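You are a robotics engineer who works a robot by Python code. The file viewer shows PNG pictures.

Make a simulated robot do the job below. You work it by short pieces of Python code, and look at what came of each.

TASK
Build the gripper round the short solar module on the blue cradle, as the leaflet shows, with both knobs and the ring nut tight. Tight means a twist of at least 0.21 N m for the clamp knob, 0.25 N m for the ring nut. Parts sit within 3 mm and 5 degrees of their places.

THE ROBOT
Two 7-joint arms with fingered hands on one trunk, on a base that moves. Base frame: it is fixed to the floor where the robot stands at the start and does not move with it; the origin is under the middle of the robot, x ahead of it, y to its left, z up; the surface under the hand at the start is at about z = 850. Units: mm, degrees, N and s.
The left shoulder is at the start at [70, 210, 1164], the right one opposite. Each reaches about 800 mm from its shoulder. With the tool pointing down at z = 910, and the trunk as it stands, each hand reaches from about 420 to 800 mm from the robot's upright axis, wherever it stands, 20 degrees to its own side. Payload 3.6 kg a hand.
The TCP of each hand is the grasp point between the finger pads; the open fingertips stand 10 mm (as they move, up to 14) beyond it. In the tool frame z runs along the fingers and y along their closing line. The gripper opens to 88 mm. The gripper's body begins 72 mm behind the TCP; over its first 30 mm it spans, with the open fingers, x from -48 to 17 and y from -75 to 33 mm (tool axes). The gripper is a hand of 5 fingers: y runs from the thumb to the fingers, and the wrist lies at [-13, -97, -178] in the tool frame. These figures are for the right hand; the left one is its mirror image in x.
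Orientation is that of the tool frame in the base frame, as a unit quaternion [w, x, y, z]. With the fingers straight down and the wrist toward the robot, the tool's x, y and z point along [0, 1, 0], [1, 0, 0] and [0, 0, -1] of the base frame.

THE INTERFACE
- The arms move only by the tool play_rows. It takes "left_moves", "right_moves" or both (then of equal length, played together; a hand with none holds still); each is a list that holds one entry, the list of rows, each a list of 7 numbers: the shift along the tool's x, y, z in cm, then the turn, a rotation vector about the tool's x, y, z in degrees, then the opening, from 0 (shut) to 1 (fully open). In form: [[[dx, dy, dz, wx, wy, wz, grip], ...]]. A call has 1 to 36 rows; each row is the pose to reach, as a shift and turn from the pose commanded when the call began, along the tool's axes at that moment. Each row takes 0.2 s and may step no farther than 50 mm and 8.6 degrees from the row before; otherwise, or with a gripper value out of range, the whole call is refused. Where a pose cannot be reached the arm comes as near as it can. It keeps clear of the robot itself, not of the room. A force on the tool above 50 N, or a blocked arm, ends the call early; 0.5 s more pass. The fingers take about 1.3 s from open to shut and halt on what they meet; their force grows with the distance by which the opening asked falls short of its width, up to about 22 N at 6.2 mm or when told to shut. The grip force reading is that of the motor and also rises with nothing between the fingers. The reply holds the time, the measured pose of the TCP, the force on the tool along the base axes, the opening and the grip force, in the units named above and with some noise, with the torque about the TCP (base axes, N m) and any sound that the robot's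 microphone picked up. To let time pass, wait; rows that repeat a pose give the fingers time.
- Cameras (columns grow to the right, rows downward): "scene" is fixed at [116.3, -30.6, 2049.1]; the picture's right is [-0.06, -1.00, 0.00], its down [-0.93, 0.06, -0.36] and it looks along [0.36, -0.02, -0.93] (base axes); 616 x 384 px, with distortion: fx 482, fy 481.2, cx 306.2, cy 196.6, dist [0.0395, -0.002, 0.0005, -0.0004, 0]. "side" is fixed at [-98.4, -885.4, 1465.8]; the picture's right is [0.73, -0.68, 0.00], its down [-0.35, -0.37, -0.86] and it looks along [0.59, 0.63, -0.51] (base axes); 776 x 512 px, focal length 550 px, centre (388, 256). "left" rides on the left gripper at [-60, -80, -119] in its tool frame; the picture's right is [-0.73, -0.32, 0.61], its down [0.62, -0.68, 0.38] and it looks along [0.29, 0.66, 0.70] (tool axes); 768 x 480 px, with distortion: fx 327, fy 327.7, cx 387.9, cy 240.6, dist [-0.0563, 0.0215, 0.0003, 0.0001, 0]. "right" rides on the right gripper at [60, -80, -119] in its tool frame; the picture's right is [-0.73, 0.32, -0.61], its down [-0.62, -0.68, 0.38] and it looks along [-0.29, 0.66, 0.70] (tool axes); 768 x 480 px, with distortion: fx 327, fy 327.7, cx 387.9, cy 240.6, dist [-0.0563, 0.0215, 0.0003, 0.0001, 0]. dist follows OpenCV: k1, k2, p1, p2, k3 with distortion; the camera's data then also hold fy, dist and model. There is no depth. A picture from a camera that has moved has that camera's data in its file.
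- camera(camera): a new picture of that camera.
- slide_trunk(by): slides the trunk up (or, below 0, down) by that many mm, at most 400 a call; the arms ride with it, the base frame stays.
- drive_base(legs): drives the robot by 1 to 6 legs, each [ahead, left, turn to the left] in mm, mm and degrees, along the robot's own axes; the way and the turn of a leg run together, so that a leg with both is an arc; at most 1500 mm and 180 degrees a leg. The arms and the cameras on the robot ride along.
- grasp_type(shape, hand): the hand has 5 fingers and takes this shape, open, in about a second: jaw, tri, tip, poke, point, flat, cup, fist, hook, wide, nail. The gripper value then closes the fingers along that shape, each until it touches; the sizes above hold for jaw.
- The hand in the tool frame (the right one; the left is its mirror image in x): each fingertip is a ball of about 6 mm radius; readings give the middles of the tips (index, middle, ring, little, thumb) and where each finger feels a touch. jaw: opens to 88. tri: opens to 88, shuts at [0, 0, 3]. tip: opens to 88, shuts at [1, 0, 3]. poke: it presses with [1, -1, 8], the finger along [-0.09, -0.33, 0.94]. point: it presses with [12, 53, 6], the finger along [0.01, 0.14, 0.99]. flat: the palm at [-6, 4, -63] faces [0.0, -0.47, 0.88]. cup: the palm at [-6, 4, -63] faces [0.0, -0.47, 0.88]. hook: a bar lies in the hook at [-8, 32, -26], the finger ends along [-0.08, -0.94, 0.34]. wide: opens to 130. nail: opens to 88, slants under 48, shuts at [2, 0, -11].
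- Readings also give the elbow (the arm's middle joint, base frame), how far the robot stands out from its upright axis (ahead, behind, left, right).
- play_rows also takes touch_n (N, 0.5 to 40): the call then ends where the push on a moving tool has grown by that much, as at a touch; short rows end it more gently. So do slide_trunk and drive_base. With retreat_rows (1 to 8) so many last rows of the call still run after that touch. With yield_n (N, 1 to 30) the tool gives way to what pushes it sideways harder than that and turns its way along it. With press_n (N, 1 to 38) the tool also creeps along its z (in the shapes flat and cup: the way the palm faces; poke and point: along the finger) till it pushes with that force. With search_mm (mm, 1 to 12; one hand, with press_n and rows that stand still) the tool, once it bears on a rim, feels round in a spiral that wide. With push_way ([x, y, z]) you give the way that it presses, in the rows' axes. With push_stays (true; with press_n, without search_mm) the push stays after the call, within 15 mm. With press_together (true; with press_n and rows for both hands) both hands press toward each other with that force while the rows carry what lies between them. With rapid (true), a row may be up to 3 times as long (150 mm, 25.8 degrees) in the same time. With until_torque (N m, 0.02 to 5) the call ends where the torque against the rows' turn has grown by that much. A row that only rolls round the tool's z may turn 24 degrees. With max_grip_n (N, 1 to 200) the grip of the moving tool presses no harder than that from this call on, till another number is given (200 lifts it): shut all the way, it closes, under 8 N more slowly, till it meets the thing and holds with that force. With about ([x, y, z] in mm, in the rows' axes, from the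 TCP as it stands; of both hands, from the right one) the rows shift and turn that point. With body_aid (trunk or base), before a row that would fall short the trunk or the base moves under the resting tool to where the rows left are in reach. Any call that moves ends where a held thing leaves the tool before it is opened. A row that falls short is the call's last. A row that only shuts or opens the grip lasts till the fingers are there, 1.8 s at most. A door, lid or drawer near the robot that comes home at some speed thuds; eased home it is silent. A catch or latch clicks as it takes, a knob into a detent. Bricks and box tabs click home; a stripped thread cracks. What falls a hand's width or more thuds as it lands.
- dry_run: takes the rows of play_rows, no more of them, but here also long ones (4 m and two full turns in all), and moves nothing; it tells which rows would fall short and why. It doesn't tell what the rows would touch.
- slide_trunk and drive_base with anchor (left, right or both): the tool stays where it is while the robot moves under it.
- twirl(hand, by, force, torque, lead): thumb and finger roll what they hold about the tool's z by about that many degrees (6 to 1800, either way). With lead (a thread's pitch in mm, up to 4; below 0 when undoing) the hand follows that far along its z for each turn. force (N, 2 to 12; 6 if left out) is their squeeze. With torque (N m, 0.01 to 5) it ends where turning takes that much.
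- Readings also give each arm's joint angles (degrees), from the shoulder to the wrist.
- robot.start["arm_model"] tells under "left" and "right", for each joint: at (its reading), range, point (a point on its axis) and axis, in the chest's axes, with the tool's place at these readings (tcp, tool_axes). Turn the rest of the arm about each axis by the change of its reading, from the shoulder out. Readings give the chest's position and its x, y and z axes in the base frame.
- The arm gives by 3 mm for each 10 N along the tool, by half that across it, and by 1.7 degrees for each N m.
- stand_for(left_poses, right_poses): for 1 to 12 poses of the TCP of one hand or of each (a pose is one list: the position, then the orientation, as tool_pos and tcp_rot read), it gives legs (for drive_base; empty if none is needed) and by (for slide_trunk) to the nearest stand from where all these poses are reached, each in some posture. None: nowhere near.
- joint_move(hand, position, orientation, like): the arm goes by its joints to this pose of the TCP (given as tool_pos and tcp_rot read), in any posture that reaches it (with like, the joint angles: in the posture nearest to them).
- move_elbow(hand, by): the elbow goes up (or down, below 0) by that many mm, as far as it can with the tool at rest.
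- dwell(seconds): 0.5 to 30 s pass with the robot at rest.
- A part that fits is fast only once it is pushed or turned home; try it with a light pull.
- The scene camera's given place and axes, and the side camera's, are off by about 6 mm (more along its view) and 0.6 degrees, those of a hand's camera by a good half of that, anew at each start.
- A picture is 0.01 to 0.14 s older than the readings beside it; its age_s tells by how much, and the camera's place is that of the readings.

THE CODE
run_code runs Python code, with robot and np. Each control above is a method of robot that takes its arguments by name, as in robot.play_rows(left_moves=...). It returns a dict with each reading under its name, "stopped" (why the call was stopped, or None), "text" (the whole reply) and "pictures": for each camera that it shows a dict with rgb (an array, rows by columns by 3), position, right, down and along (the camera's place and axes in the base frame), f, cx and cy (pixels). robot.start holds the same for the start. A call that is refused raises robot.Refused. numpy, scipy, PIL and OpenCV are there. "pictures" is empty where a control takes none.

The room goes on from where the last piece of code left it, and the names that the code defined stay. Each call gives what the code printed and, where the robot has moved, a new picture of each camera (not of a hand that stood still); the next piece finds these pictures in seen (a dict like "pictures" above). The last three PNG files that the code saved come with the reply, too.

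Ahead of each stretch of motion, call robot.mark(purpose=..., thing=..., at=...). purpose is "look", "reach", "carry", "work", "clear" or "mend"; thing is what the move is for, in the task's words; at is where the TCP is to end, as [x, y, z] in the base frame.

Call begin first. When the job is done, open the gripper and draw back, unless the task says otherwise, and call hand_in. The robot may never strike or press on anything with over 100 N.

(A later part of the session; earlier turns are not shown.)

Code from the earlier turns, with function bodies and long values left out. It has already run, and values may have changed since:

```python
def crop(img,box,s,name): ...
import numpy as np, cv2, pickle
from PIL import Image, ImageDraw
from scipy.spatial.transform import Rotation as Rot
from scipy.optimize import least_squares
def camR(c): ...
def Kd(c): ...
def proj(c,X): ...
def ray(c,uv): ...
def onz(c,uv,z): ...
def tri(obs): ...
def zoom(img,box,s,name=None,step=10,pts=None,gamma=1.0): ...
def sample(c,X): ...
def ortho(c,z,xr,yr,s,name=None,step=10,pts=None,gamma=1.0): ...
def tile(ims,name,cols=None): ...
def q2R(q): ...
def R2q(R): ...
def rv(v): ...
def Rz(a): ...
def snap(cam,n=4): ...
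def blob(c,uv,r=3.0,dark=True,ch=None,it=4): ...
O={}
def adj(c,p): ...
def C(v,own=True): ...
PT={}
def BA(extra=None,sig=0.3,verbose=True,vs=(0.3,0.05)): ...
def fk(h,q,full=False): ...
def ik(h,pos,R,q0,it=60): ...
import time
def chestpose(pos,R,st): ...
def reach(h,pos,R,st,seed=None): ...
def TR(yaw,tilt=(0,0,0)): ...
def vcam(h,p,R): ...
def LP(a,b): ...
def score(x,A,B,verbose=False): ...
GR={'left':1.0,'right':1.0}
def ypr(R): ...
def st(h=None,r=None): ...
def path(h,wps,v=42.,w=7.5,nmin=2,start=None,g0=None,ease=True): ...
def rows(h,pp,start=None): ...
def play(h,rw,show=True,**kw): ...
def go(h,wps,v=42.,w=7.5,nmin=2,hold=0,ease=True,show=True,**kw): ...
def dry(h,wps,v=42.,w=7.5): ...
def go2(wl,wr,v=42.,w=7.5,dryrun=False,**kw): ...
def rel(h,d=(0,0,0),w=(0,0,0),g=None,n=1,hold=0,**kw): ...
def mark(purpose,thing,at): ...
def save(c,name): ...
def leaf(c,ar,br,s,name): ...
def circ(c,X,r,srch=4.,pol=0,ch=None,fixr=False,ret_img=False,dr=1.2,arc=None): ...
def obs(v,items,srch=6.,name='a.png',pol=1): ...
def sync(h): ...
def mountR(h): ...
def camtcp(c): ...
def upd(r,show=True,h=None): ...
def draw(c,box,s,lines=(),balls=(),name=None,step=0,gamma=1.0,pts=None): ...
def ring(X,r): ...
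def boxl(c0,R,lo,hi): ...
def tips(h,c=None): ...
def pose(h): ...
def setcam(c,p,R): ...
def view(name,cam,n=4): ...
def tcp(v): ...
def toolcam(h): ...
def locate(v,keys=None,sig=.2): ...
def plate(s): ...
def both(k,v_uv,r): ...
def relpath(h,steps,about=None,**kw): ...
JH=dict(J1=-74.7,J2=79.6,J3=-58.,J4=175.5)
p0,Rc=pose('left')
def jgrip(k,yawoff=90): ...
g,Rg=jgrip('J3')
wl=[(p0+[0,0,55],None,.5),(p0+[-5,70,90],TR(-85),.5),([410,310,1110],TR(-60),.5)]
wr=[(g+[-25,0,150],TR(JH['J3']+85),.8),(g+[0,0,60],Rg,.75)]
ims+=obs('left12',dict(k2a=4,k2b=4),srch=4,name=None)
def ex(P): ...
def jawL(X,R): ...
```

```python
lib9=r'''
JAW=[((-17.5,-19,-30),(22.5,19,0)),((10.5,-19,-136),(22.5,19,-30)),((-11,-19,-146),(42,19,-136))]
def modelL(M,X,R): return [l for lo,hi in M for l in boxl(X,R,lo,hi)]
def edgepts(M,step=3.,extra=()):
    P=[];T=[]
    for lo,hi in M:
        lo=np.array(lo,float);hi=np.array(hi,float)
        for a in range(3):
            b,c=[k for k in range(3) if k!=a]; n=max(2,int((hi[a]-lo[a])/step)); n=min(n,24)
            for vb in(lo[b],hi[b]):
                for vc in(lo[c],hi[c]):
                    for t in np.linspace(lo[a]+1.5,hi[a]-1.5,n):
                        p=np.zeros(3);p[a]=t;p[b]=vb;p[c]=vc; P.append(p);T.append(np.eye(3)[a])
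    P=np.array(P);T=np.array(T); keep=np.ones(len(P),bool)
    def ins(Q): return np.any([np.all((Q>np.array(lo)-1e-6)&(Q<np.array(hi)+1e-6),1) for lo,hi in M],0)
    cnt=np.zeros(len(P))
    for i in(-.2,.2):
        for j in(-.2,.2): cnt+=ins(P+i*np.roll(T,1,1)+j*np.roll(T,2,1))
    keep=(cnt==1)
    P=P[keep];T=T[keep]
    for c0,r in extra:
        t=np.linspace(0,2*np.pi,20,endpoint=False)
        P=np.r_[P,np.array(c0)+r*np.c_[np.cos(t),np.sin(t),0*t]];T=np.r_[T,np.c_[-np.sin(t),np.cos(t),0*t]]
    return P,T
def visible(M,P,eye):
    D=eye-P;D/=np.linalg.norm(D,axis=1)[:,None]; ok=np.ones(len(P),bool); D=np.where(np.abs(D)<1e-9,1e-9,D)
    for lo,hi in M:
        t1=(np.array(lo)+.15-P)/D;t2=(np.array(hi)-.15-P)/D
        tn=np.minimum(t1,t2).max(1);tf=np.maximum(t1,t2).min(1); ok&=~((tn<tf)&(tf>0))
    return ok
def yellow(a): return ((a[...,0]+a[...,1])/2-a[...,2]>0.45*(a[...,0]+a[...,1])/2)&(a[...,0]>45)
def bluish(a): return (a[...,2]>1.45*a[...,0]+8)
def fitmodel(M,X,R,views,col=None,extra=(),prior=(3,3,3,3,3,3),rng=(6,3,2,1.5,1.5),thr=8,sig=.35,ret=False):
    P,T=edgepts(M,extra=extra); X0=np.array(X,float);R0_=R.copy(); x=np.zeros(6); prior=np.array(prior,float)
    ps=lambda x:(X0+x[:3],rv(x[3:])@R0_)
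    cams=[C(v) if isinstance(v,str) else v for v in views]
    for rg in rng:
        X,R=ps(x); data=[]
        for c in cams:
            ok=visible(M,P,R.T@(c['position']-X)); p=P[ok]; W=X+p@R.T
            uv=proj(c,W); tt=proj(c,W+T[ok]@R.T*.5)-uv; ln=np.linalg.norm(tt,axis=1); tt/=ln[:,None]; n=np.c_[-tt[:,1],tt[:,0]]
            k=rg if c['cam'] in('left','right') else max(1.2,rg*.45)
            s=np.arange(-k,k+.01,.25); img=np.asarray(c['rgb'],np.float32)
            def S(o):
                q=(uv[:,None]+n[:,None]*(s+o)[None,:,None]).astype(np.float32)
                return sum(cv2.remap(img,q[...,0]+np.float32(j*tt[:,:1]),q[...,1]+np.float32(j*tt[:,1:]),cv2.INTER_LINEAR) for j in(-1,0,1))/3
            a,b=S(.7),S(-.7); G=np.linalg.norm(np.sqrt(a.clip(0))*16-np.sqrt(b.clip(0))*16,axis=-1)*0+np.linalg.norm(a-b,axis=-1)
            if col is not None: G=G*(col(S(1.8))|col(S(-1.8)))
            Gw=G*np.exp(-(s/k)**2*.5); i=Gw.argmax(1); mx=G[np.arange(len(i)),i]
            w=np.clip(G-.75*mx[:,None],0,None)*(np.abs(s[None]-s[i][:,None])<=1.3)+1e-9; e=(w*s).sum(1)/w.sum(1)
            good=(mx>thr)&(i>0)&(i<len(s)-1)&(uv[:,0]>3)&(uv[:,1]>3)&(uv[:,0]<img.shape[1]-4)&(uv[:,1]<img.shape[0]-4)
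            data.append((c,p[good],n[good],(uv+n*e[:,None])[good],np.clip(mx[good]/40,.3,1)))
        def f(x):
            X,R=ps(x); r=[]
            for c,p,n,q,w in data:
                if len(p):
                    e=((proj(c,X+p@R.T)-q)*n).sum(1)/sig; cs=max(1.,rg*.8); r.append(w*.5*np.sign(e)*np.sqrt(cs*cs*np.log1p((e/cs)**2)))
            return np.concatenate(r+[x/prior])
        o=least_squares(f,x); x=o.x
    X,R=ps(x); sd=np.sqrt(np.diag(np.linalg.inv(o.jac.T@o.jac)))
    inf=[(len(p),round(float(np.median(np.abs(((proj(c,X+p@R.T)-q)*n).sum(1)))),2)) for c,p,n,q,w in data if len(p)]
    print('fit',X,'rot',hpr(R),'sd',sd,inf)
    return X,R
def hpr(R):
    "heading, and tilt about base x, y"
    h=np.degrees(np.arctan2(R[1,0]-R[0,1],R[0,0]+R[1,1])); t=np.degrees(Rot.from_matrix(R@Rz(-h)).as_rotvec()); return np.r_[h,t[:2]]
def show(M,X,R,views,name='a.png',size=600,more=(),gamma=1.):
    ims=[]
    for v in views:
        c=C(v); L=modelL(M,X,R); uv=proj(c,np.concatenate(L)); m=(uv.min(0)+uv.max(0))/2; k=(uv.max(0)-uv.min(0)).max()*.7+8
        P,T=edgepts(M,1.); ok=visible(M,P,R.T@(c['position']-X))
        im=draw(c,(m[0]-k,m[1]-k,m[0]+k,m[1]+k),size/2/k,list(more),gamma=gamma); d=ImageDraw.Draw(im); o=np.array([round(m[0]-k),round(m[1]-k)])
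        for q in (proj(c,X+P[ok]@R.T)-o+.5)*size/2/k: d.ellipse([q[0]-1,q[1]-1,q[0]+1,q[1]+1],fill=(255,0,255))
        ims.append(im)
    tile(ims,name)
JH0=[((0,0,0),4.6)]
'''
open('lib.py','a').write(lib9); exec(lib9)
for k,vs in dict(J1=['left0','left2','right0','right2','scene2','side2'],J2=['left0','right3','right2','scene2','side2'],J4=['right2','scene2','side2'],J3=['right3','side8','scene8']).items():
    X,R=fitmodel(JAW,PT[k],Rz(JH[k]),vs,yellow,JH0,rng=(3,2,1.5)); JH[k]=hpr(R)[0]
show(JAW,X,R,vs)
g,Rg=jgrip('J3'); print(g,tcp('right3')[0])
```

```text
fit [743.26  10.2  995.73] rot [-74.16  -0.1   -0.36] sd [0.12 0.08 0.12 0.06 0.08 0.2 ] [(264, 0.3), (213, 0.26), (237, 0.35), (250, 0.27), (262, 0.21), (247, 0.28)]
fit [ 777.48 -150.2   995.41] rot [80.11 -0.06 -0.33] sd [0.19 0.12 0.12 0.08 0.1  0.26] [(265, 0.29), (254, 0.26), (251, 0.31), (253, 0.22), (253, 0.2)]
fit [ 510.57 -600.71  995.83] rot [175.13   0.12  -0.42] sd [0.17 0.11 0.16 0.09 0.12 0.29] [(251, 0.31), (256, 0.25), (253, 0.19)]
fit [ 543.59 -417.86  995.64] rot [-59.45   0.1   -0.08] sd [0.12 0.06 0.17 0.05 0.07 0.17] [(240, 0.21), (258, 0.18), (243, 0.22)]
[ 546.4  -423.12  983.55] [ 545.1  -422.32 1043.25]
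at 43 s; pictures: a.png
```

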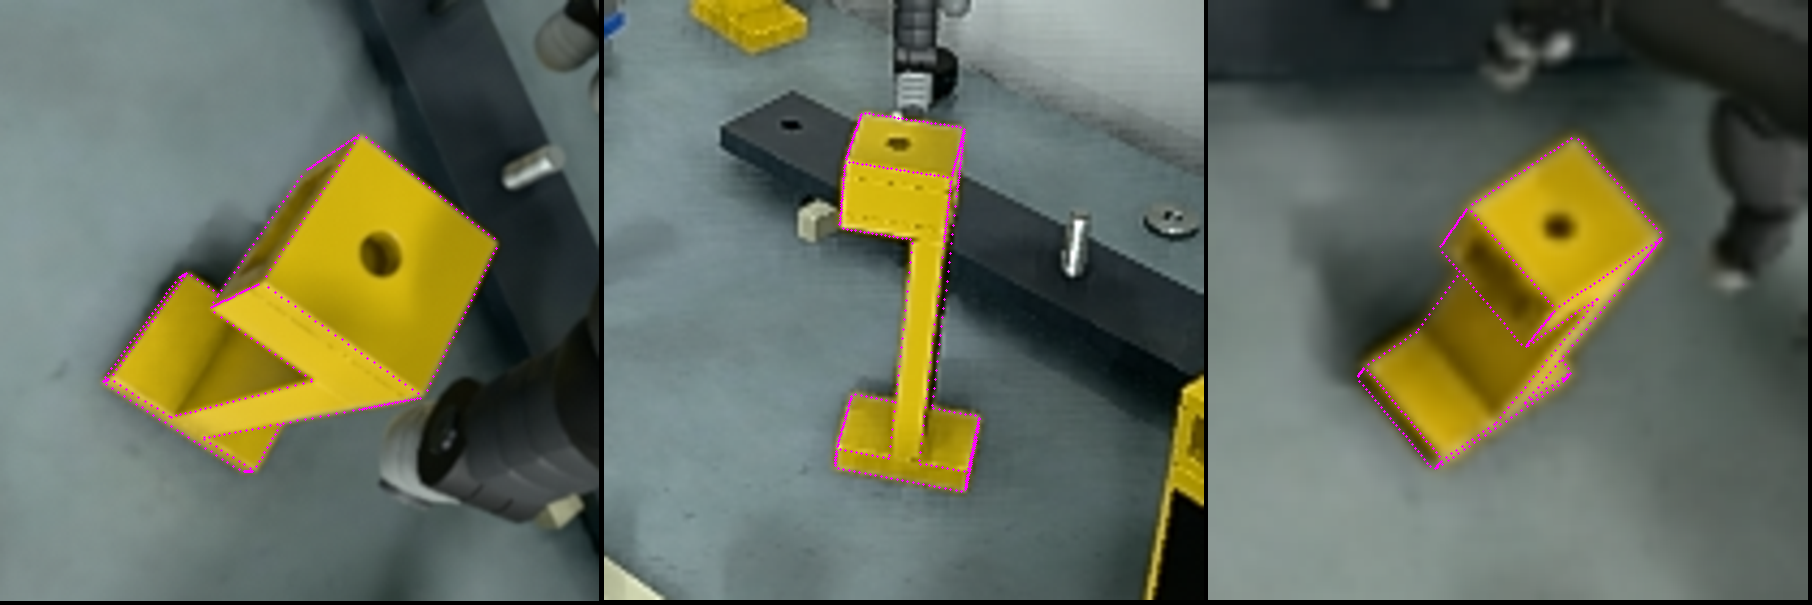

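```python
mark('reach','jaw',g)
go('right',[(g+[0,0,25],Rg,.62),(g,Rg,.58)],v=25)
view('right4','right',3)
rel('right',g=0.0)
view('right5','right',3)
X,R=fitmodel(JAW,PT['J3'],Rz(JH['J3']),['right5'],yellow,JH0,prior=(2,2,.5,.5,.5,3))
show(JAW,X,R,['right5'])
def barframe(s):
    a,b=PT['B'+s+'n'],PT['B'+s+'f']; d=b-a; return a,b,np.degrees(np.arctan2(d[1],d[0]))
def jtarget(s,end):
    a,b,y=barframe(s); X=(a if end=='n' else b)+[0,0,7]; return X,Rz(y+(0 if end=='n' else 180))
def inhand(h,X,R,v=None):
    p,Rt=pose(h) if v is None else tcp(v); return Rt.T@(X-p),Rt.T@R
def tool_for(ih,X,R):
    Rt=R@ih[1].T; return X-Rt@ih[0],Rt
ih=inhand('right',X,R,'right5'); print(ih)
Xt,Rt=jtarget('R','n'); pre,Rp=tool_for(ih,Xt+Rt@[-54,0,0],Rt); print(pre,ypr(Rp))
p0,Rc=pose('right')
wp=[(p0+[0,0,45],None),(p0+[-70,15,85],TR(45)),([300,-345,1068],TR(80)),(pre+[-14,-22,35],Rp),(pre+[-8,0,3],Rp),(pre,Rp)]
dry('right',wp+[(pre+[54,0,0],Rp)],v=35,w=7)
```

```text
t=44.8 stopped=None base=[-1.6, -70.0, 0.0] chest z=1263.1
  right [ 548.24 -425.26  985.41] ypr [30.46  0.1   0.03] F [0.6, -0.1, -0.3] T [0.0, 0.0, 0.01] w 50.2 g 0.0 q [-63. 119.  32.  91. 123. -21. -26.]
   * right joints allow a turn about the tool's z of [20.0, 0.0]
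t=46.7 stopped=None base=[-1.6, -70.0, 0.0] chest z=1263.2
  right [ 548.86 -424.23  985.02] ypr [30.49 -0.    0.03] F [-0.3, -0.1, 0.6] T [0.01, -0.05, -0.01] w 28.7 g 22.0 q [-63. 119.  32.  91. 123. -21. -26.]
   * right_mean force [-0.38, 0.15, 0.03]
   * right_touch [[6.8, 18.7, 2.8], [-6.8, 17.3, 3.1], None, None, [-0.3, -20.7, 3.0]]
   * right joints allow a turn about the tool's z of [20.0, 0.0]
fit [ 544.2  -418.22  995.61] rot [-60.23   0.15   0.01] sd [0.2  0.06 0.25 0.06 0.08 0.16] [(215, 0.15)]
(array([  7.54,  -0.97, -10.59]), array([[-1.  , -0.01, -0.  ],
       [-0.01,  1.  , -0.  ],
       [ 0.  , -0.  , -1.  ]]))
[ 278.08 -256.38 1011.73] [89.4   0.06 -0.1 ]
16 rows: right hand would fall short: row 12, 13 (row 12: joint 4 at its end (1 is at the shoulder); short by 24.0 mm and 3.0 degrees; another posture of the arm reaches the last pose; with body_aid the robot looks for a place from which the rows are in reach)
right fingertips at the last pose, as now bent (base frame): [[324.0, -234.0, 1008.0], [338.0, -234.0, 1008.0], [351.0, -261.0, 1063.0], [360.0, -262.0, 1067.0], [330.0, -279.0, 1008.0]]
at 47 s; pictures: scene, right, side, a.png
```

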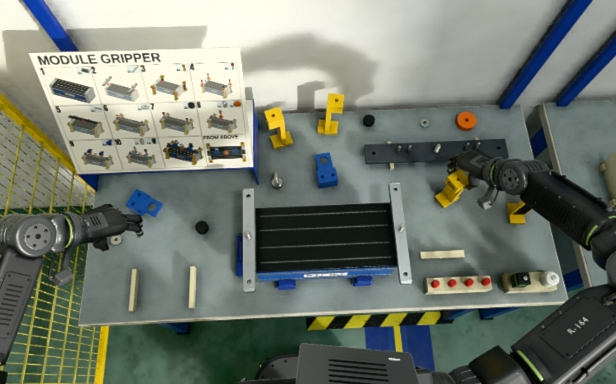

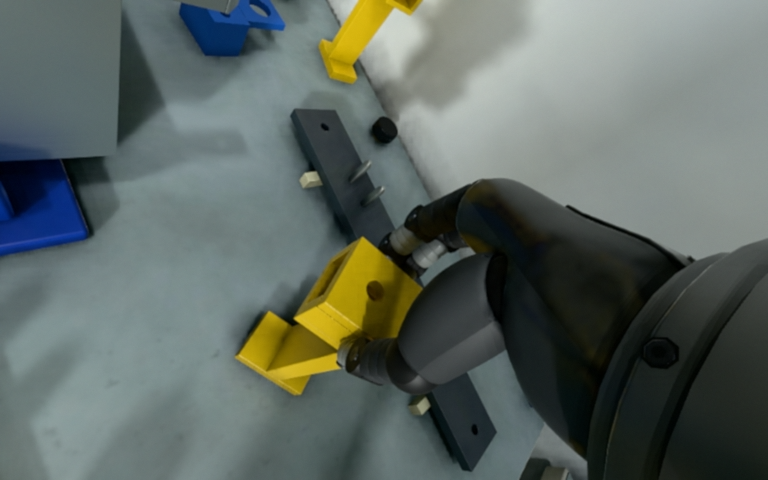

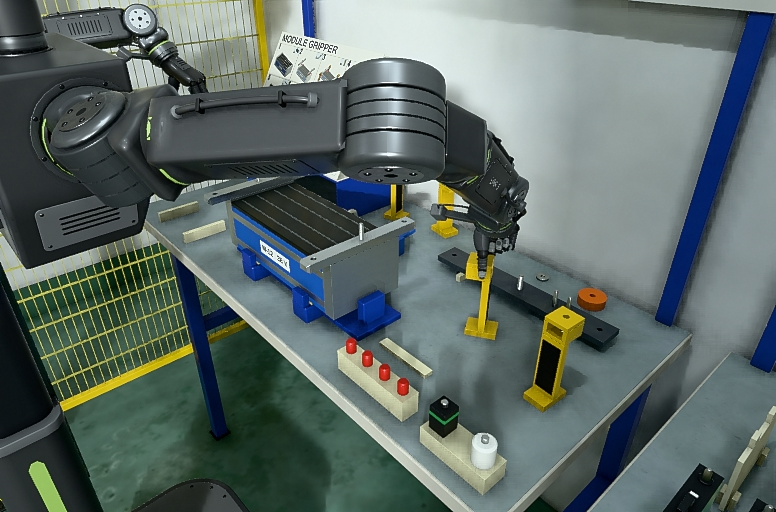

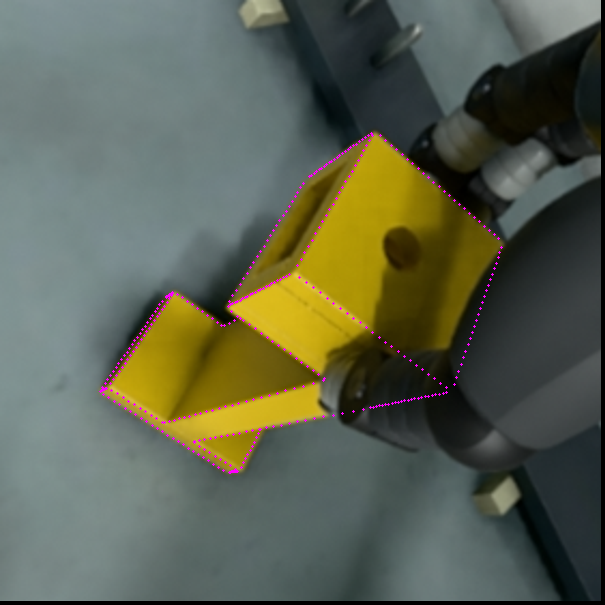

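```python
mark('carry','jaw',pre+[54,0,0])
wp=[(p0+[0,0,45],None),(p0+[-60,12,85],TR(45)),([385,-365,1068],TR(72))]
dry('right',wp,v=35,w=7)
go('right',wp,v=35,w=7)
upd(robot.drive_base(legs=[[-60,0,0]]))
wp=[(pre+[-10,-45,45],TR(84)),(pre+[-10,-12,10],Rp),(pre+[-3,0,0],Rp)]
r=dry('right',wp+[(pre+[54,0,0],Rp)],v=30,w=6)
```

```text
9 rows: every row is in reach
right fingertips at the last pose, as now bent (base frame): [[383.0, -341.0, 1064.0], [397.0, -346.0, 1064.0], [401.0, -376.0, 1119.0], [410.0, -380.0, 1123.0], [376.0, -386.0, 1064.0]]
t=49.2 stopped=None base=[-1.6, -70.0, 0.0] chest z=1262.1
  right [ 383.81 -363.37 1067.99] ypr [72.09 -0.07  0.13] F [-0.1, -0.2, -2.3] T [0.0, 0.02, -0.03] w 28.1 g 22.1 q [-32.  91.  28. 121. 116. -60. -49.]
   * right_touch [[6.7, 17.4, 3.3], [-7.5, 18.4, 3.1], None, None, [0.8, -19.9, 3.4]]
   * right joints allow a turn about the tool's z of [60.0, -110.0]
t=51.0 stopped=None base=[-62.0, -70.0, 0.2] chest z=1262.7
  left [ 355.41  310.84 1110.87] ypr [-60.14  -0.2    0.09] F [-0.2, 0.5, 0.3] T [0.02, 0.01, -0.01] w 44.2 g 0.1 q [ 81.  93. -77. 108. 119. -68. -50.]
  right [ 325.42 -363.25 1066.12] ypr [72.08  0.01  0.26] F [0.3, 0.4, -3.0] T [0.01, -0.01, 0.02] w 28.1 g 22.1 q [-32.  91.  28. 121. 116. -59. -49.]
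   * right_touch [[7.6, 18.3, 2.5], [-7.3, 17.9, 3.0], None, None, [-0.4, -19.9, 3.2]]
9 rows: every row is in reach
right fingertips at the last pose, as now bent (base frame): [[324.0, -235.0, 1010.0], [338.0, -236.0, 1010.0], [352.0, -261.0, 1068.0], [361.0, -262.0, 1072.0], [330.0, -281.0, 1010.0]]
at 51 s; pictures: scene, right, left, side
```

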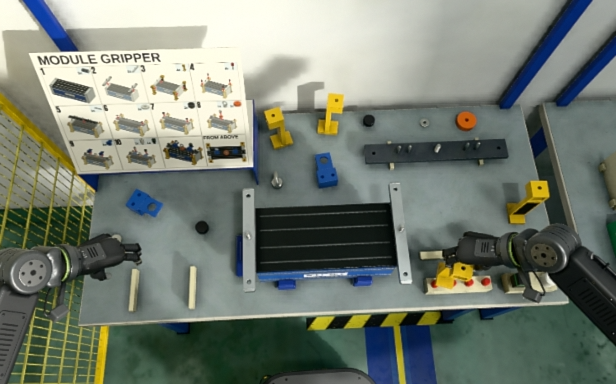

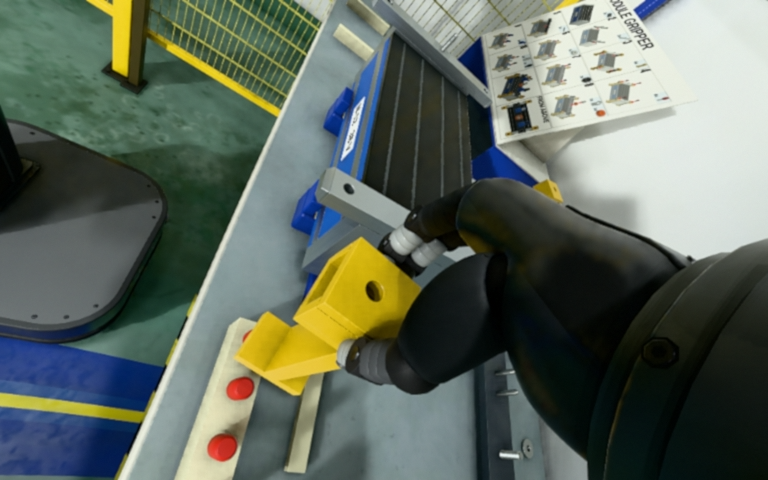

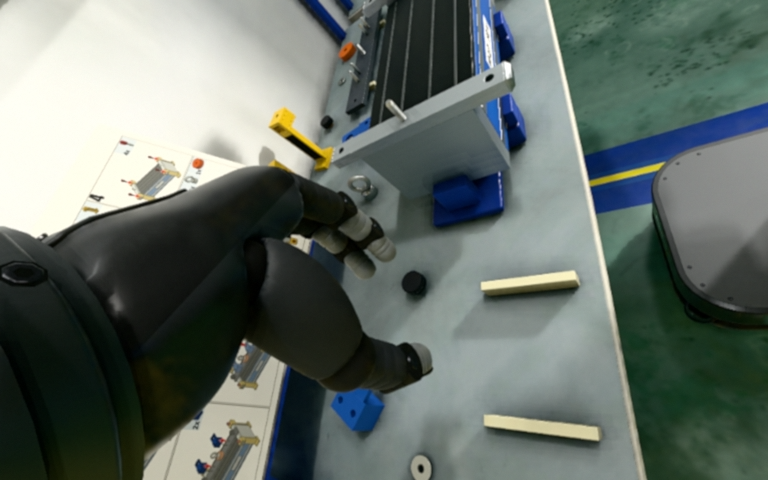

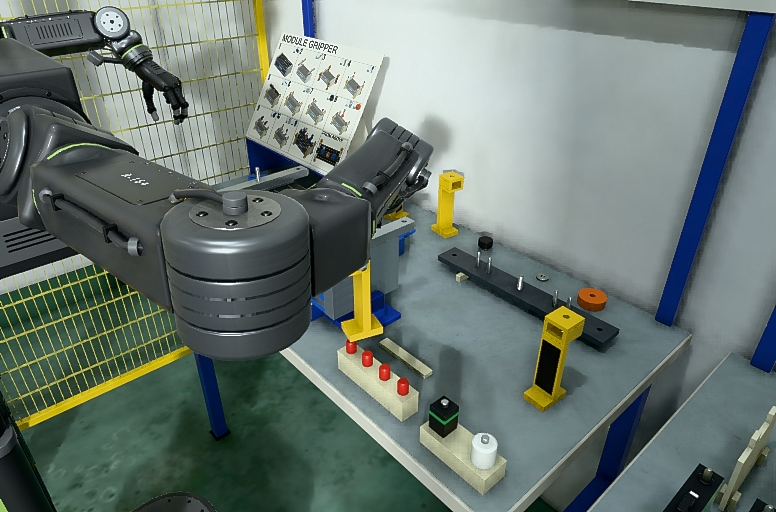

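```python
view('right6','right',3)
X,R=fitmodel(JAW,*(lambda p,Rt:(p+Rt@ih[0],Rt@ih[1]))(*tcp('right6')),['right6'],yellow,JH0)
ih=inhand('right',X,R,'right6'); print(ih)
P2=tri([(C('side2'),np.array([367.5,353.8])),(C('scene2'),np.array([452,282.]))]);print(P2)
print(circ(C('right6'),PT['BRn'],4.7,5,1))
if P2[0][2]<915:
    pre,Rp=tool_for(ih,Xt+Rt@[-56,0,0],Rt)
    wp=[(pre+[-6,-45,45],TR(84)),(pre+[-6,-12,10],Rp),(pre,Rp)]
    go('right',wp,v=30,w=6)
    view('right7','right',4);view('side9','side',4);view('scene9','scene',4);view('left13','left',4)
```

```text
fit [ 317.75 -361.84 1076.28] rot [-18.54   0.01   0.57] sd [0.19 0.18 0.31 0.08 0.08 0.2 ] [(212, 0.25)]
(array([  7.78,  -1.03, -10.12]), array([[-1.  , -0.01, -0.01],
       [-0.01,  1.  ,  0.  ],
       [ 0.01,  0.  , -1.  ]]))
(array([ 320.97, -390.67,  904.55]), array([-0.25,  0.11,  0.15, -0.4 ]))
(array([ 324.14, -259.43, 1015.3 ]), np.float64(4.398361304816892), np.float64(0.20913036478359373), array([348.39, 188.51]))
t=53.0 stopped=None base=[-62.0, -70.0, 0.2] chest z=1263.5
  right [ 273.98 -254.41 1013.82] ypr [89.26 -0.22 -0.45] F [-0.3, -0.4, -2.6] T [-0.02, -0.03, 0.01] w 27.7 g 22.3 q [-49. 113.  27. 134. 117. -33. -53.]
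   * right_touch [[8.9, 18.6, 3.0], [-9.3, 18.6, 3.0], None, None, [0.0, -20.0, 2.8]]
   * right joints allow a turn about the tool's z of [10.0, -110.0]
at 53 s; pictures: scene, right, side
```

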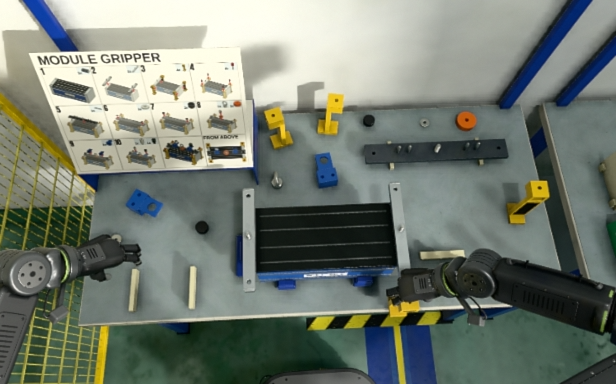

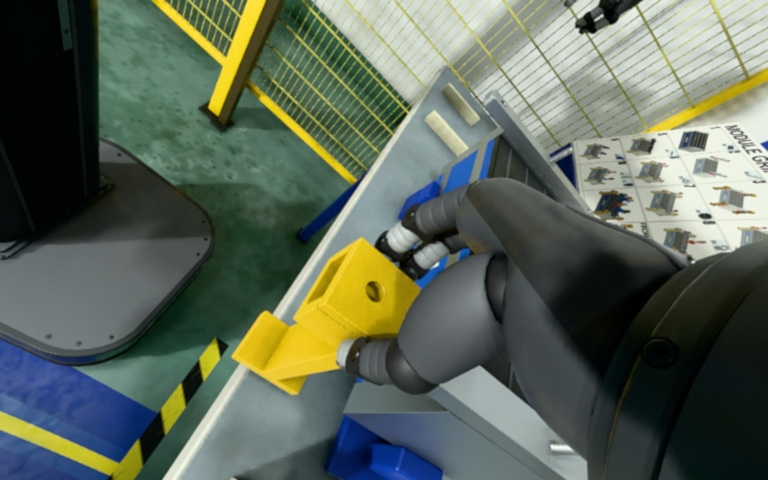

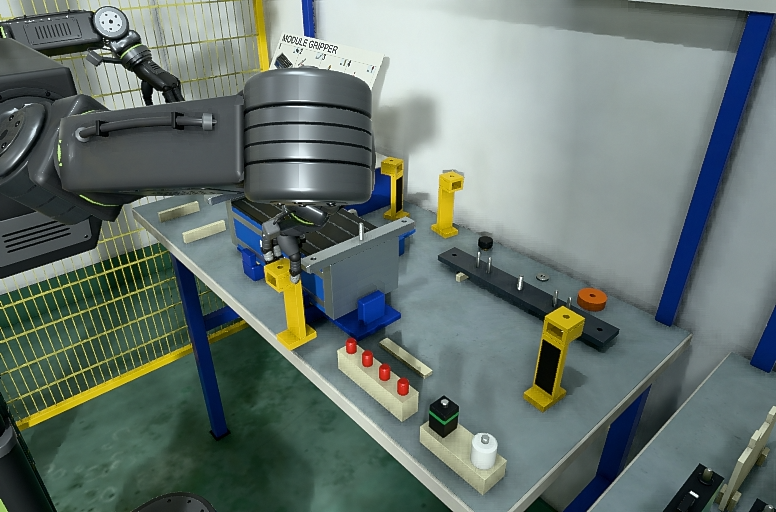

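```python
def held(h,ih,v=None):
    p,Rt=pose(h) if v is None else tcp(v); return p+Rt@ih[0],Rt@ih[1]
X1,R1=fitmodel(JAW,*held('right',ih,'right7'),['right7'],yellow,JH0)
X2,R2=fitmodel(JAW,X1,R1,['side9','scene9'],yellow,JH0,prior=(2,2,2,1,1,1),rng=(4,3,2,1.5))
X3,R3=fitmodel(JAW,X1,R1,['right7','side9','scene9'],yellow,JH0,rng=(3,2,1.5))
print('target',Xt+Rt@[-56,0,0],hpr(Rt))
def barL(s):
    a,b,y=barframe(s); m=(a+b)/2
    return boxl(m,Rz(y),(-112,-12,-16),(112,12,0))+[ring(m,3.5),ring(m+[0,0,30],3.5),ring(a,4.7),ring(b,4.7)]
tile([draw(C('right7'),(220,200,640,480),2.5,barL('R')+modelL(JAW,X1,R1)),draw(C('side9'),(250,220,380,360),5.5,barL('R')+modelL(JAW,X2,R2))],'a.png')
```

```text
fit [ 266.43 -255.54 1024.01] rot [-1.06  0.01  0.62] sd [0.16 0.24 0.32 0.09 0.07 0.26] [(200, 0.35)]
fit [ 264.9  -256.74 1025.03] rot [-1.57 -0.01  0.16] sd [0.21 0.27 0.23 0.16 0.12 0.42] [(236, 0.23), (152, 0.41)]
fit [ 265.73 -256.27 1024.84] rot [-1.23  0.21  0.42] sd [0.13 0.16 0.2  0.07 0.06 0.24] [(186, 0.32), (236, 0.29), (154, 0.5)]
target [ 268.5  -257.21 1022.3 ] [-1.32  0.    0.  ]
at 53 s; pictures: none, as the robot has not moved
```

View /workdir/runs/start0/a.png

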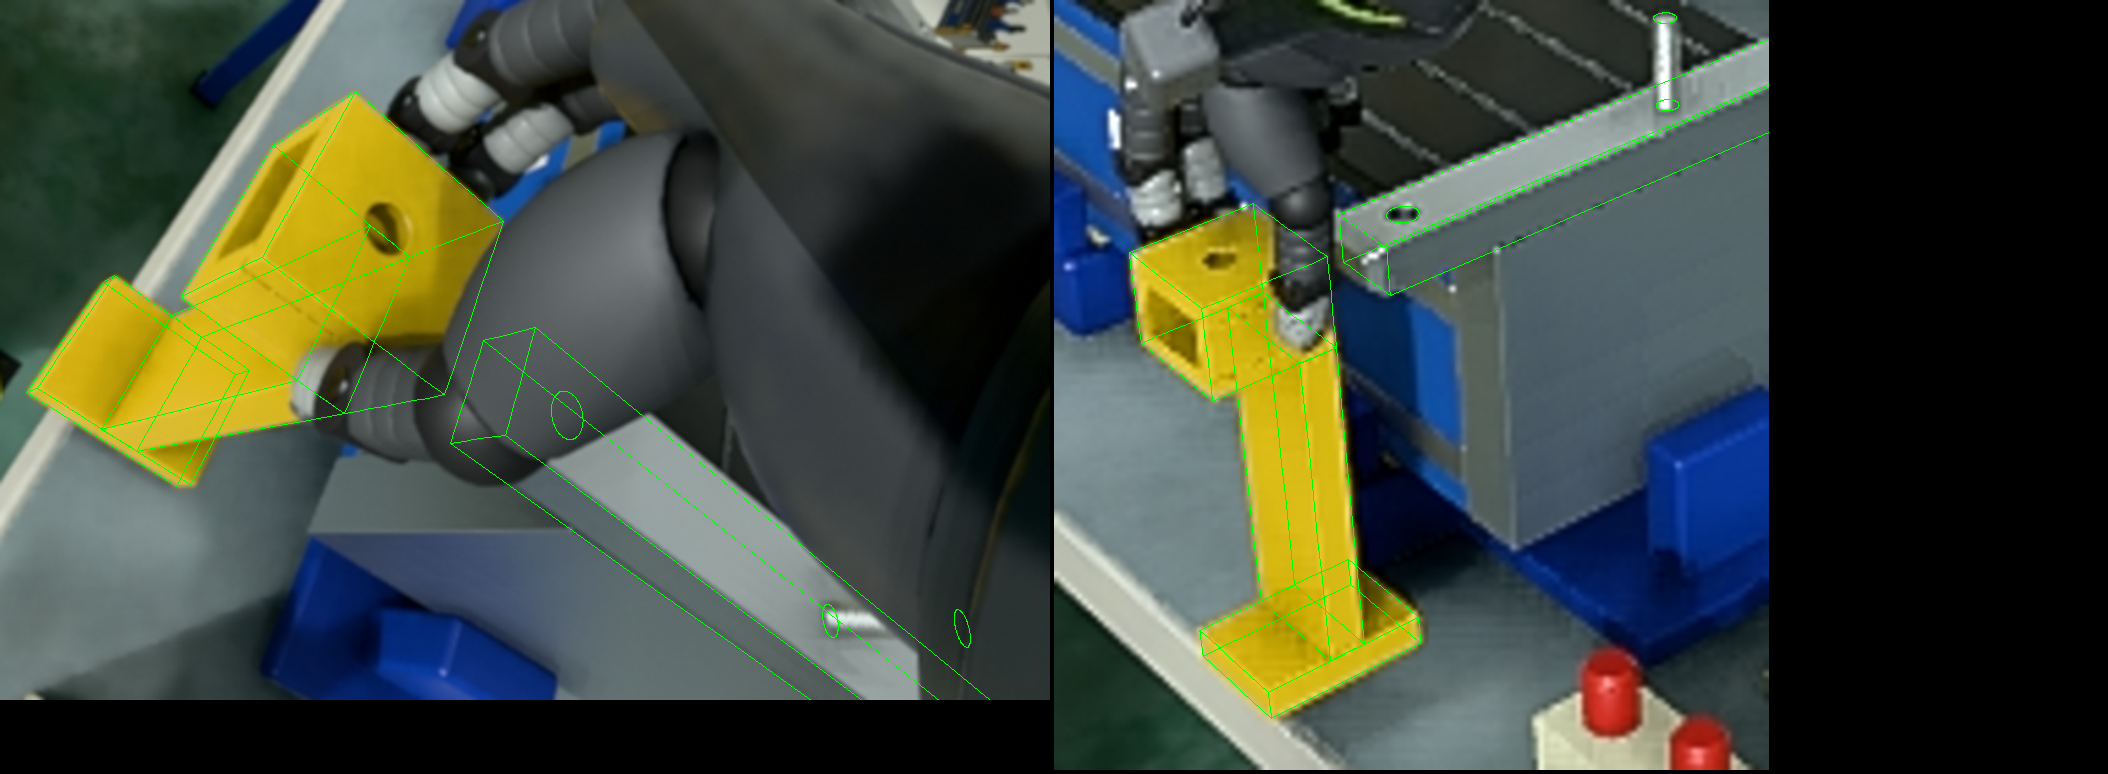

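```python
lib10=r'''
def tile(ims,name,cols=None):
    cols=cols or len(ims); rows=-(-len(ims)//cols)
    W=[max(i.width for i in ims[c::cols])+4 for c in range(cols)];h=max(i.height for i in ims)+4
    T=Image.new('RGB',(sum(W),h*rows))
    for k,i in enumerate(ims): T.paste(i,(sum(W[:k%cols]),(k//cols)*h))
    s=min(1,1900/max(T.size))
    if s<1: T=T.resize((int(T.width*s),int(T.height*s)),Image.LANCZOS)
    T.save(name)
def rotv(R): return np.degrees(Rot.from_matrix(R).as_rotvec())
def slide(h,X,R,Xt,Rt,over=.5,touch=8,**kw):
    u=Rt[:,0]; d=Xt-X; L=d@u; lat=d-L*u; w=rotv(Rt@R.T); print('slide',L,lat,w)
    ss=np.r_[2,np.linspace(7,L+over,int(np.ceil((L+over-7)/5))+1)]
    return relpath(h,[(lat+u*s,w) for s in ss],about=X,touch_n=touch,**kw)
'''
open('lib.py','a').write(lib10); exec(lib10)
mark('work','jaw',tool_for(ih,Xt,Rt)[0])
slide('right',X3,R3,Xt,Rt)
view('right8','right',4);view('side10','side',4);view('scene10','scene',4)
X1,R1=fitmodel(JAW,*held('right',ih,'right8'),['right8'],yellow,JH0)
X3,R3=fitmodel(JAW,X1,R1,['right8','side10'],yellow,JH0,rng=(4,3,2,1.5)); print(Xt)
tile([draw(C('right8'),(280,220,460,400),4.5,[ring(Xt,4.6),ring(Xt-[0,0,7],4.6)]),draw(C('side10'),(270,220,400,360),5.5,barL('R')+modelL(JAW,Xt,Rt))],'a.png')
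```

```text
slide 58.80059201973799 [-0.02 -0.87 -2.54] [-0.21 -0.42 -0.09]
t=56.1 stopped=None base=[-62.0, -70.0, 0.2] chest z=1263.0
  right [ 333.52 -258.88 1011.7 ] ypr [89.2  -0.1  -0.67] F [-1.1, -0.5, -1.2] T [0.03, -0.03, -0.02] w 27.8 g 22.4 q [-57. 120.  34. 121. 130. -35. -64.]
   * right_touch [[6.3, 17.8, 3.1], [-6.0, 18.2, 3.7], None, None, [0.9, -19.7, 2.9]]
   * right joints allow a turn about the tool's z of [30.0, -90.0]
fit [ 325.06 -259.84 1022.15] rot [-2.03  0.06  0.38] sd [0.16 0.24 0.32 0.09 0.07 0.25] [(200, 0.34)]
fit [ 324.98 -259.76 1022.07] rot [-2.22  0.05  0.38] sd [0.14 0.2  0.24 0.07 0.06 0.23] [(190, 0.31), (241, 0.36)]
[ 324.49 -258.5  1022.3 ]
at 56 s; pictures: scene, right, side, a.png
```

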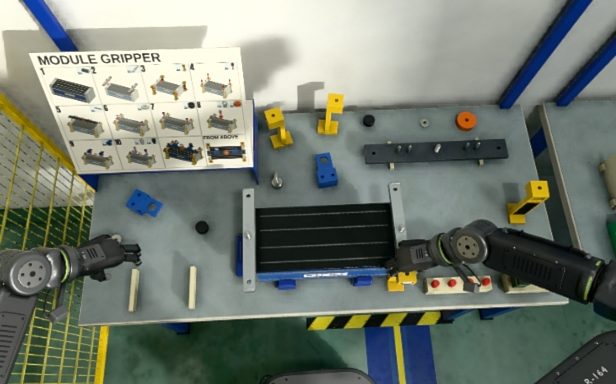

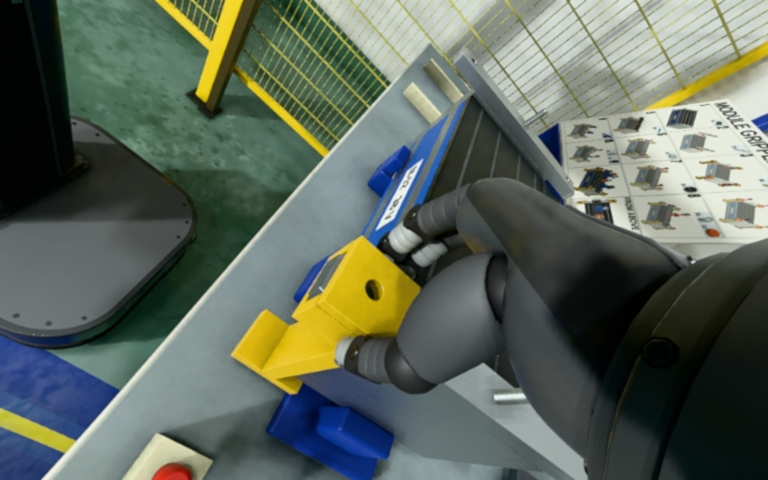

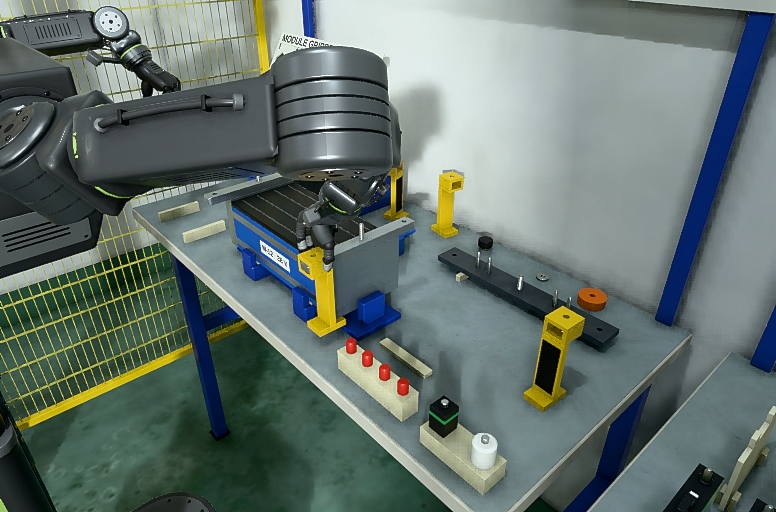

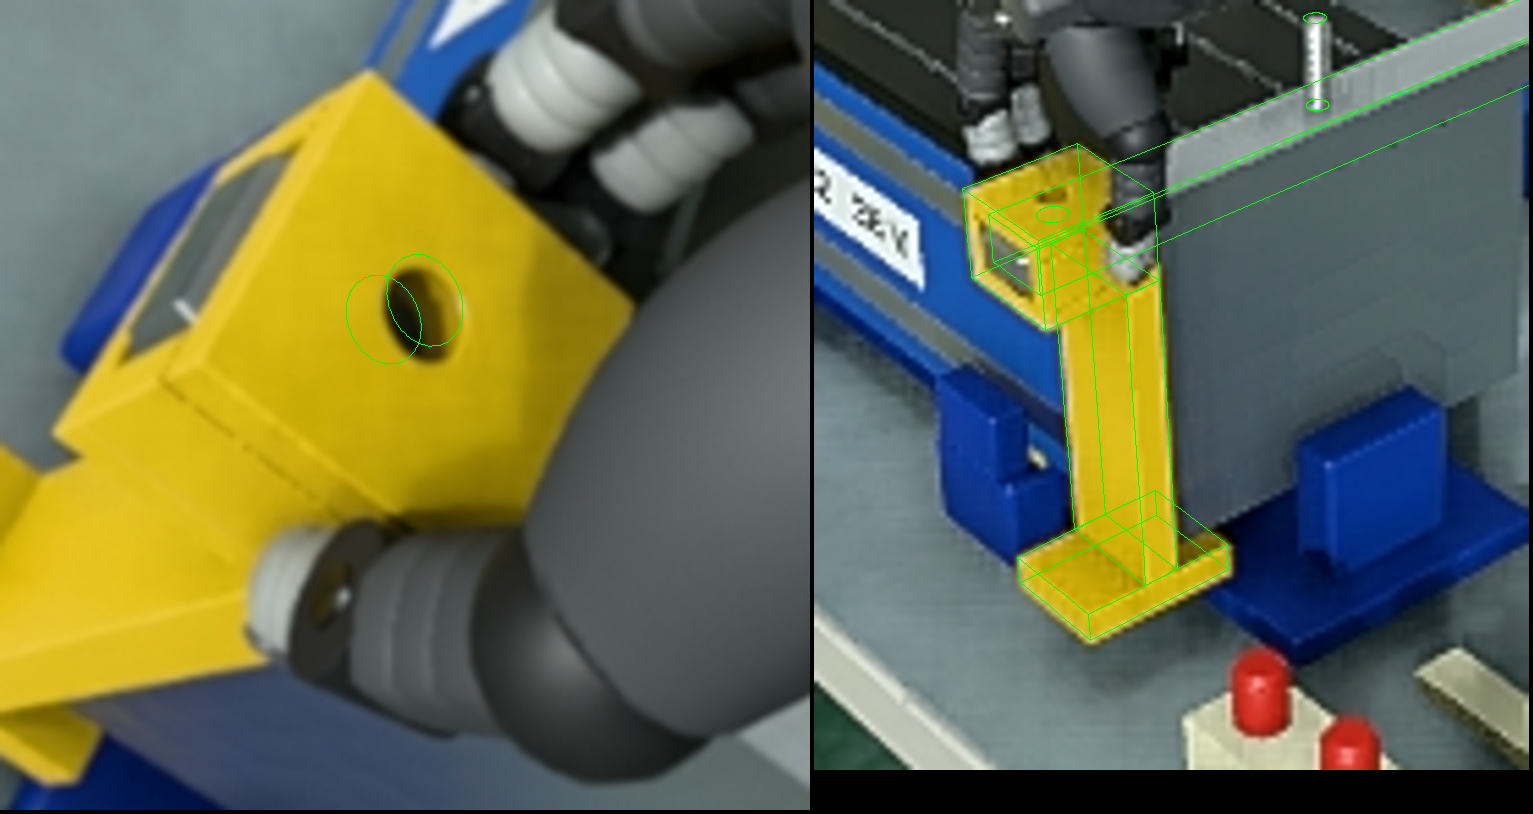

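```python
p0,Rc=pose('right')
mark('clear','jaw',p0+[0,-45,110])
relpath('right',[([0,0,0],[0,0,0],.45),([0,0,0],[0,0,0],.66)],show=False)
view('right9','right',3)
go('right',[(p0+[0,0,45],None),(p0+[0,-45,110],None,.75)])
view('right10','right',4);view('side11','side',4);view('scene11','scene',4)
X3,R3=fitmodel(JAW,Xt,Rt,['right10','side11','scene11'],yellow,JH0,rng=(4,3,2,1.5)); print(Xt)
JP={'Rn':(X3,R3)}
tile([ortho(C('right10'),1015.3,(Xt[0]-30,Xt[0]+30),(Xt[1]-30,Xt[1]+30),12,step=10,pts=[Xt],gamma=.7)],'a.png')
g,Rg=jgrip('J4',-90); print(g,ypr(Rg))
for k,yo in(('J4',-90),('J2',-90),('J1',90)):
    gg,RR=jgrip(k,yo); print(k,reach('right',gg,RR,(90,-60,0,100)))
print(robot.stand_for(right_poses=[list(jgrip(k,yo)[0])+R2q(jgrip(k,yo)[1]) for k,yo in(('J4',-90),('J2',-90),('J1',90))]))
```

```text
t=60.0 stopped=None base=[-62.0, -70.0, 0.2] chest z=1263.0
  right [ 333.36 -301.66 1123.05] ypr [89.22 -0.18 -0.85] F [-0.5, 0.4, -0.2] T [-0.03, 0.01, 0.02] w 64.6 g 0.1 q [-38. 110.  37. 119. 134. -58. -61.]
   * right joints allow a turn about the tool's z of [70.0, -70.0]
fit [ 324.03 -260.02 1022.87] rot [-2.67  0.34  0.08] sd [0.11 0.14 0.2  0.08 0.07 0.28] [(222, 0.34), (245, 0.26), (212, 0.22)]
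[ 324.49 -258.5  1022.3 ]
[ 505.1  -600.3   983.52] [85.13  0.    0.  ]
J4 (array([  73.09,   74.75,  -88.99,   51.57,  130.84,  -81.  , -113.92]), np.float64(54.52183804400538), np.float64(0.0), array([ 172.66, -497.56,  -30.37]))
J2 (array([ 79.14,  15.4 , -90.75,  59.67,  49.23, -62.62,  65.49]), np.float64(2.0495186137532011e-13), np.float64(18.379153525346197), array([ 366.46, -262.59,  -56.66]))
J1 (array([ 76.17,   1.37, -85.81,  54.01,  51.05, -56.68,  45.67]), np.float64(2.9673135796061134e-13), np.float64(24.321635371769958), array([ 367.47, -187.5 ,  -70.55]))
{'stopped': None, 'text': 'legs: [[300.0, 0.0, 0.0]]\nby: 0.0', 'legs': [[300.0, 0.0, 0.0]], 'by': 0.0, 'pictures': {}}
at 60 s; pictures: scene, right, side, a.png
```

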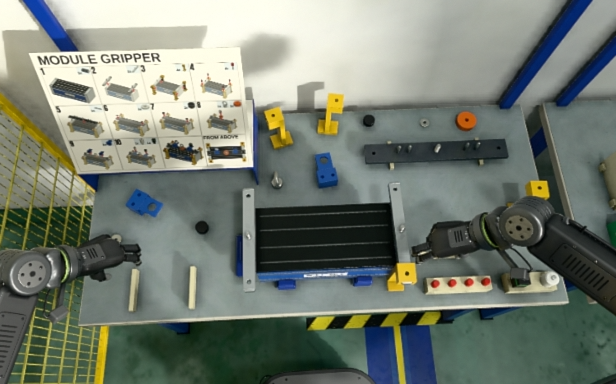

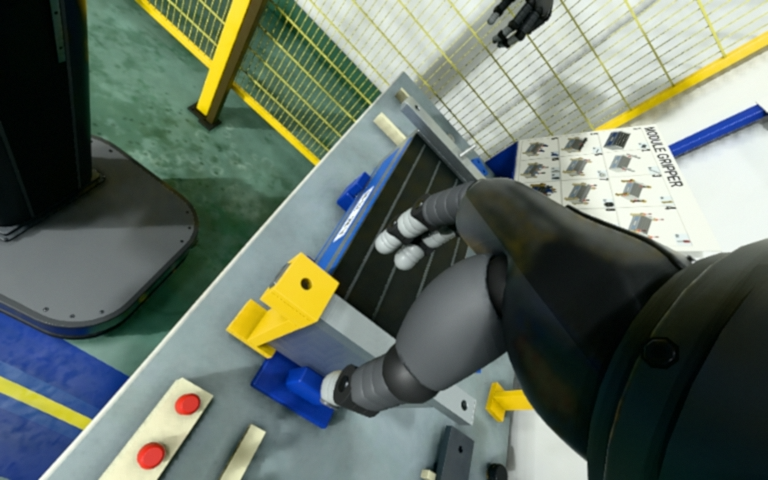

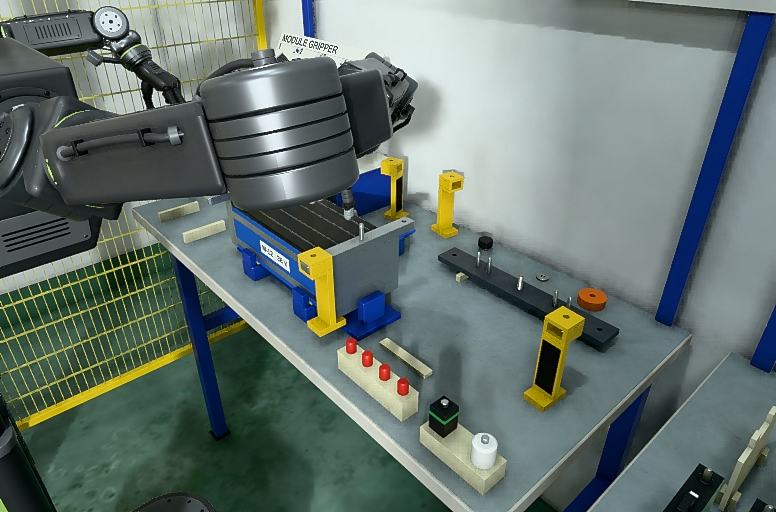

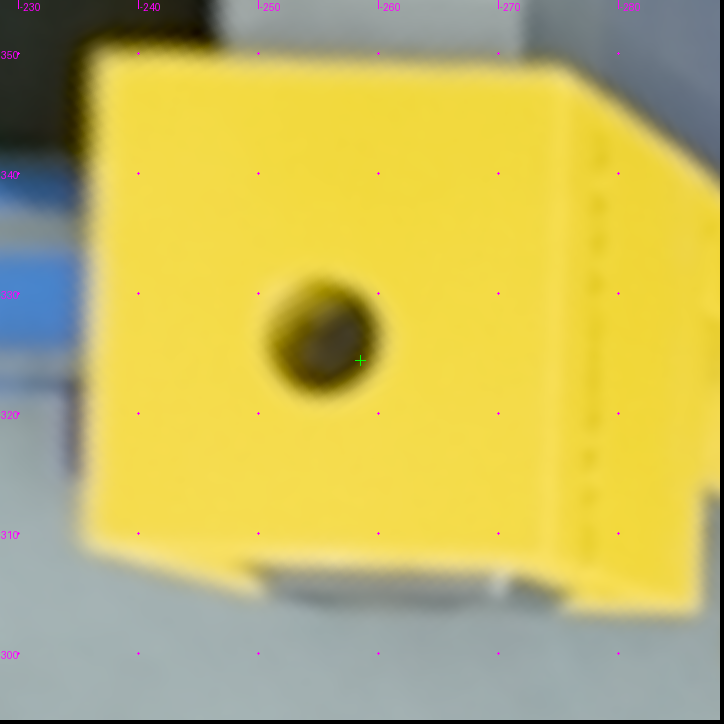

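```python
def bestreach(h,p,R,st):
    best=(-99,None)
    for sd in([70,45,-80,90,90,-55,0],[100,70,-120,100,70,-45,20]):
        q,e,mg,el=reach(h,p,R,st,sd)
        if e<1:
            mg=min(mg,q[1]+18,(q[3]-20)*.6)
            if mg>best[0]: best=(mg,q)
            if mg>12: break
    return best
def rmap(tasks,bxs=(-60,0,60,100,130),bys=(60,0,-60,-120,-180,-240,-300),tz=100,hd=0):
    for nm,h,ps in tasks:
        print(nm,h,'   by=',bys)
        for bx in bxs:
            print('  bx %4d '%bx,' '.join('%4s'%(lambda m:'.' if m<0 else int(m))(min(bestreach(h,p,TR(y),(bx,by,hd,tz))[0] for p,y in ps)) for by in bys))
t0=time.time()
rmap([('J4','right',[((505,-600,984),85),((505,-600,1050),85)]),('farR','right',[((577,-264,1012),89),((514,-263,1012),89)]),('J2','right',[((778,-144,984),-10)]),('J2','left',[((778,-144,984),-10)]),
 ('farL','right',[((581,74,1012),89),((581,74,1070),89)]),('J1','right',[((745,4,984),16)]),('nearL','right',[((277,77,1012),89),((337,77,1012),89)]),('nearL','left',[((277,77,1012),-91),((337,77,1012),-91)])])
print(time.time()-t0)
```

```text
J4 right    by= (60, 0, -60, -120, -180, -240, -300)
  bx  -60     .    .    .    .    .    .    4
  bx    0     .    .    .    .    .    3    8
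  bx   60     .    .    .    .    0    6   12
  bx  100     .    .    .    .    1    8   12
  bx  130     .    .    .    .    3    9   14
farR right    by= (60, 0, -60, -120, -180, -240, -300)
  bx  -60     .    .    0    4    7    7    .
  bx    0     0    5    9   12   15   17   18
  bx   60     6   11   14   17   20   22   23
  bx  100     9   13   16   20   22   24   25
  bx  130    11   14   18   20   20   23   26
J2 right    by= (60, 0, -60, -120, -180, -240, -300)
  bx  -60     .    .    .    .    .    .    .
  bx    0     .    .    .    .    .    .    .
  bx   60    19   18   14    6    .    .    .
  bx  100    21   19   17   16   13    .    .
  bx  130    19   17   15   14   13    5    .
J2 left    by= (60, 0, -60, -120, -180, -240, -300)
  bx  -60     .    .    .    .    .    .    .
  bx    0     .    .    .    .    .    .    .
  bx   60     .    .    .    .   10   15   18
  bx  100     .    .    7   18   24   26   27
  bx  130     .    .   14   21   22   24   26
farL right    by= (60, 0, -60, -120, -180, -240, -300)
  bx  -60     .    .    .    .    .    .    .
  bx    0    14   15   11    .    .    .    .
  bx   60    20   20   21   10    .    .    .
  bx  100    22   23   23   15    2    .    .
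  bx  130    24   25   25   17    5    .    .
J1 right    by= (60, 0, -60, -120, -180, -240, -300)
  bx  -60     .    .    .    .    .    .    .
  bx    0     .    .    .    .    .    .    .
  bx   60    23   18   10    .    .    .    .
  bx  100    25   24   21    8    .    .    .
  bx  130    23   22   21   13    .    .    .
nearL right    by= (60, 0, -60, -120, -180, -240, -300)
  bx  -60    16   23   28   19    8    .    .
  bx    0     5   12   21   18    7    .    .
  bx   60     .    3   13   13    3    .    .
  bx  100     .    .    9    8    .    .    .
  bx  130     .    .    7    4    .    .    .
nearL left    by= (60, 0, -60, -120, -180, -240, -300)
  bx  -60    14   11   11   13   16   12    7
  bx    0     2    .    .    1    7   14   12
  bx   60     .    .    .    .    .    6   16
  bx  100     .    .    .    .    .    1   12
  bx  130     .    .    .    .    .    .   10
24.387235164642334
at 60 s; pictures: none, as the robot has not moved
```

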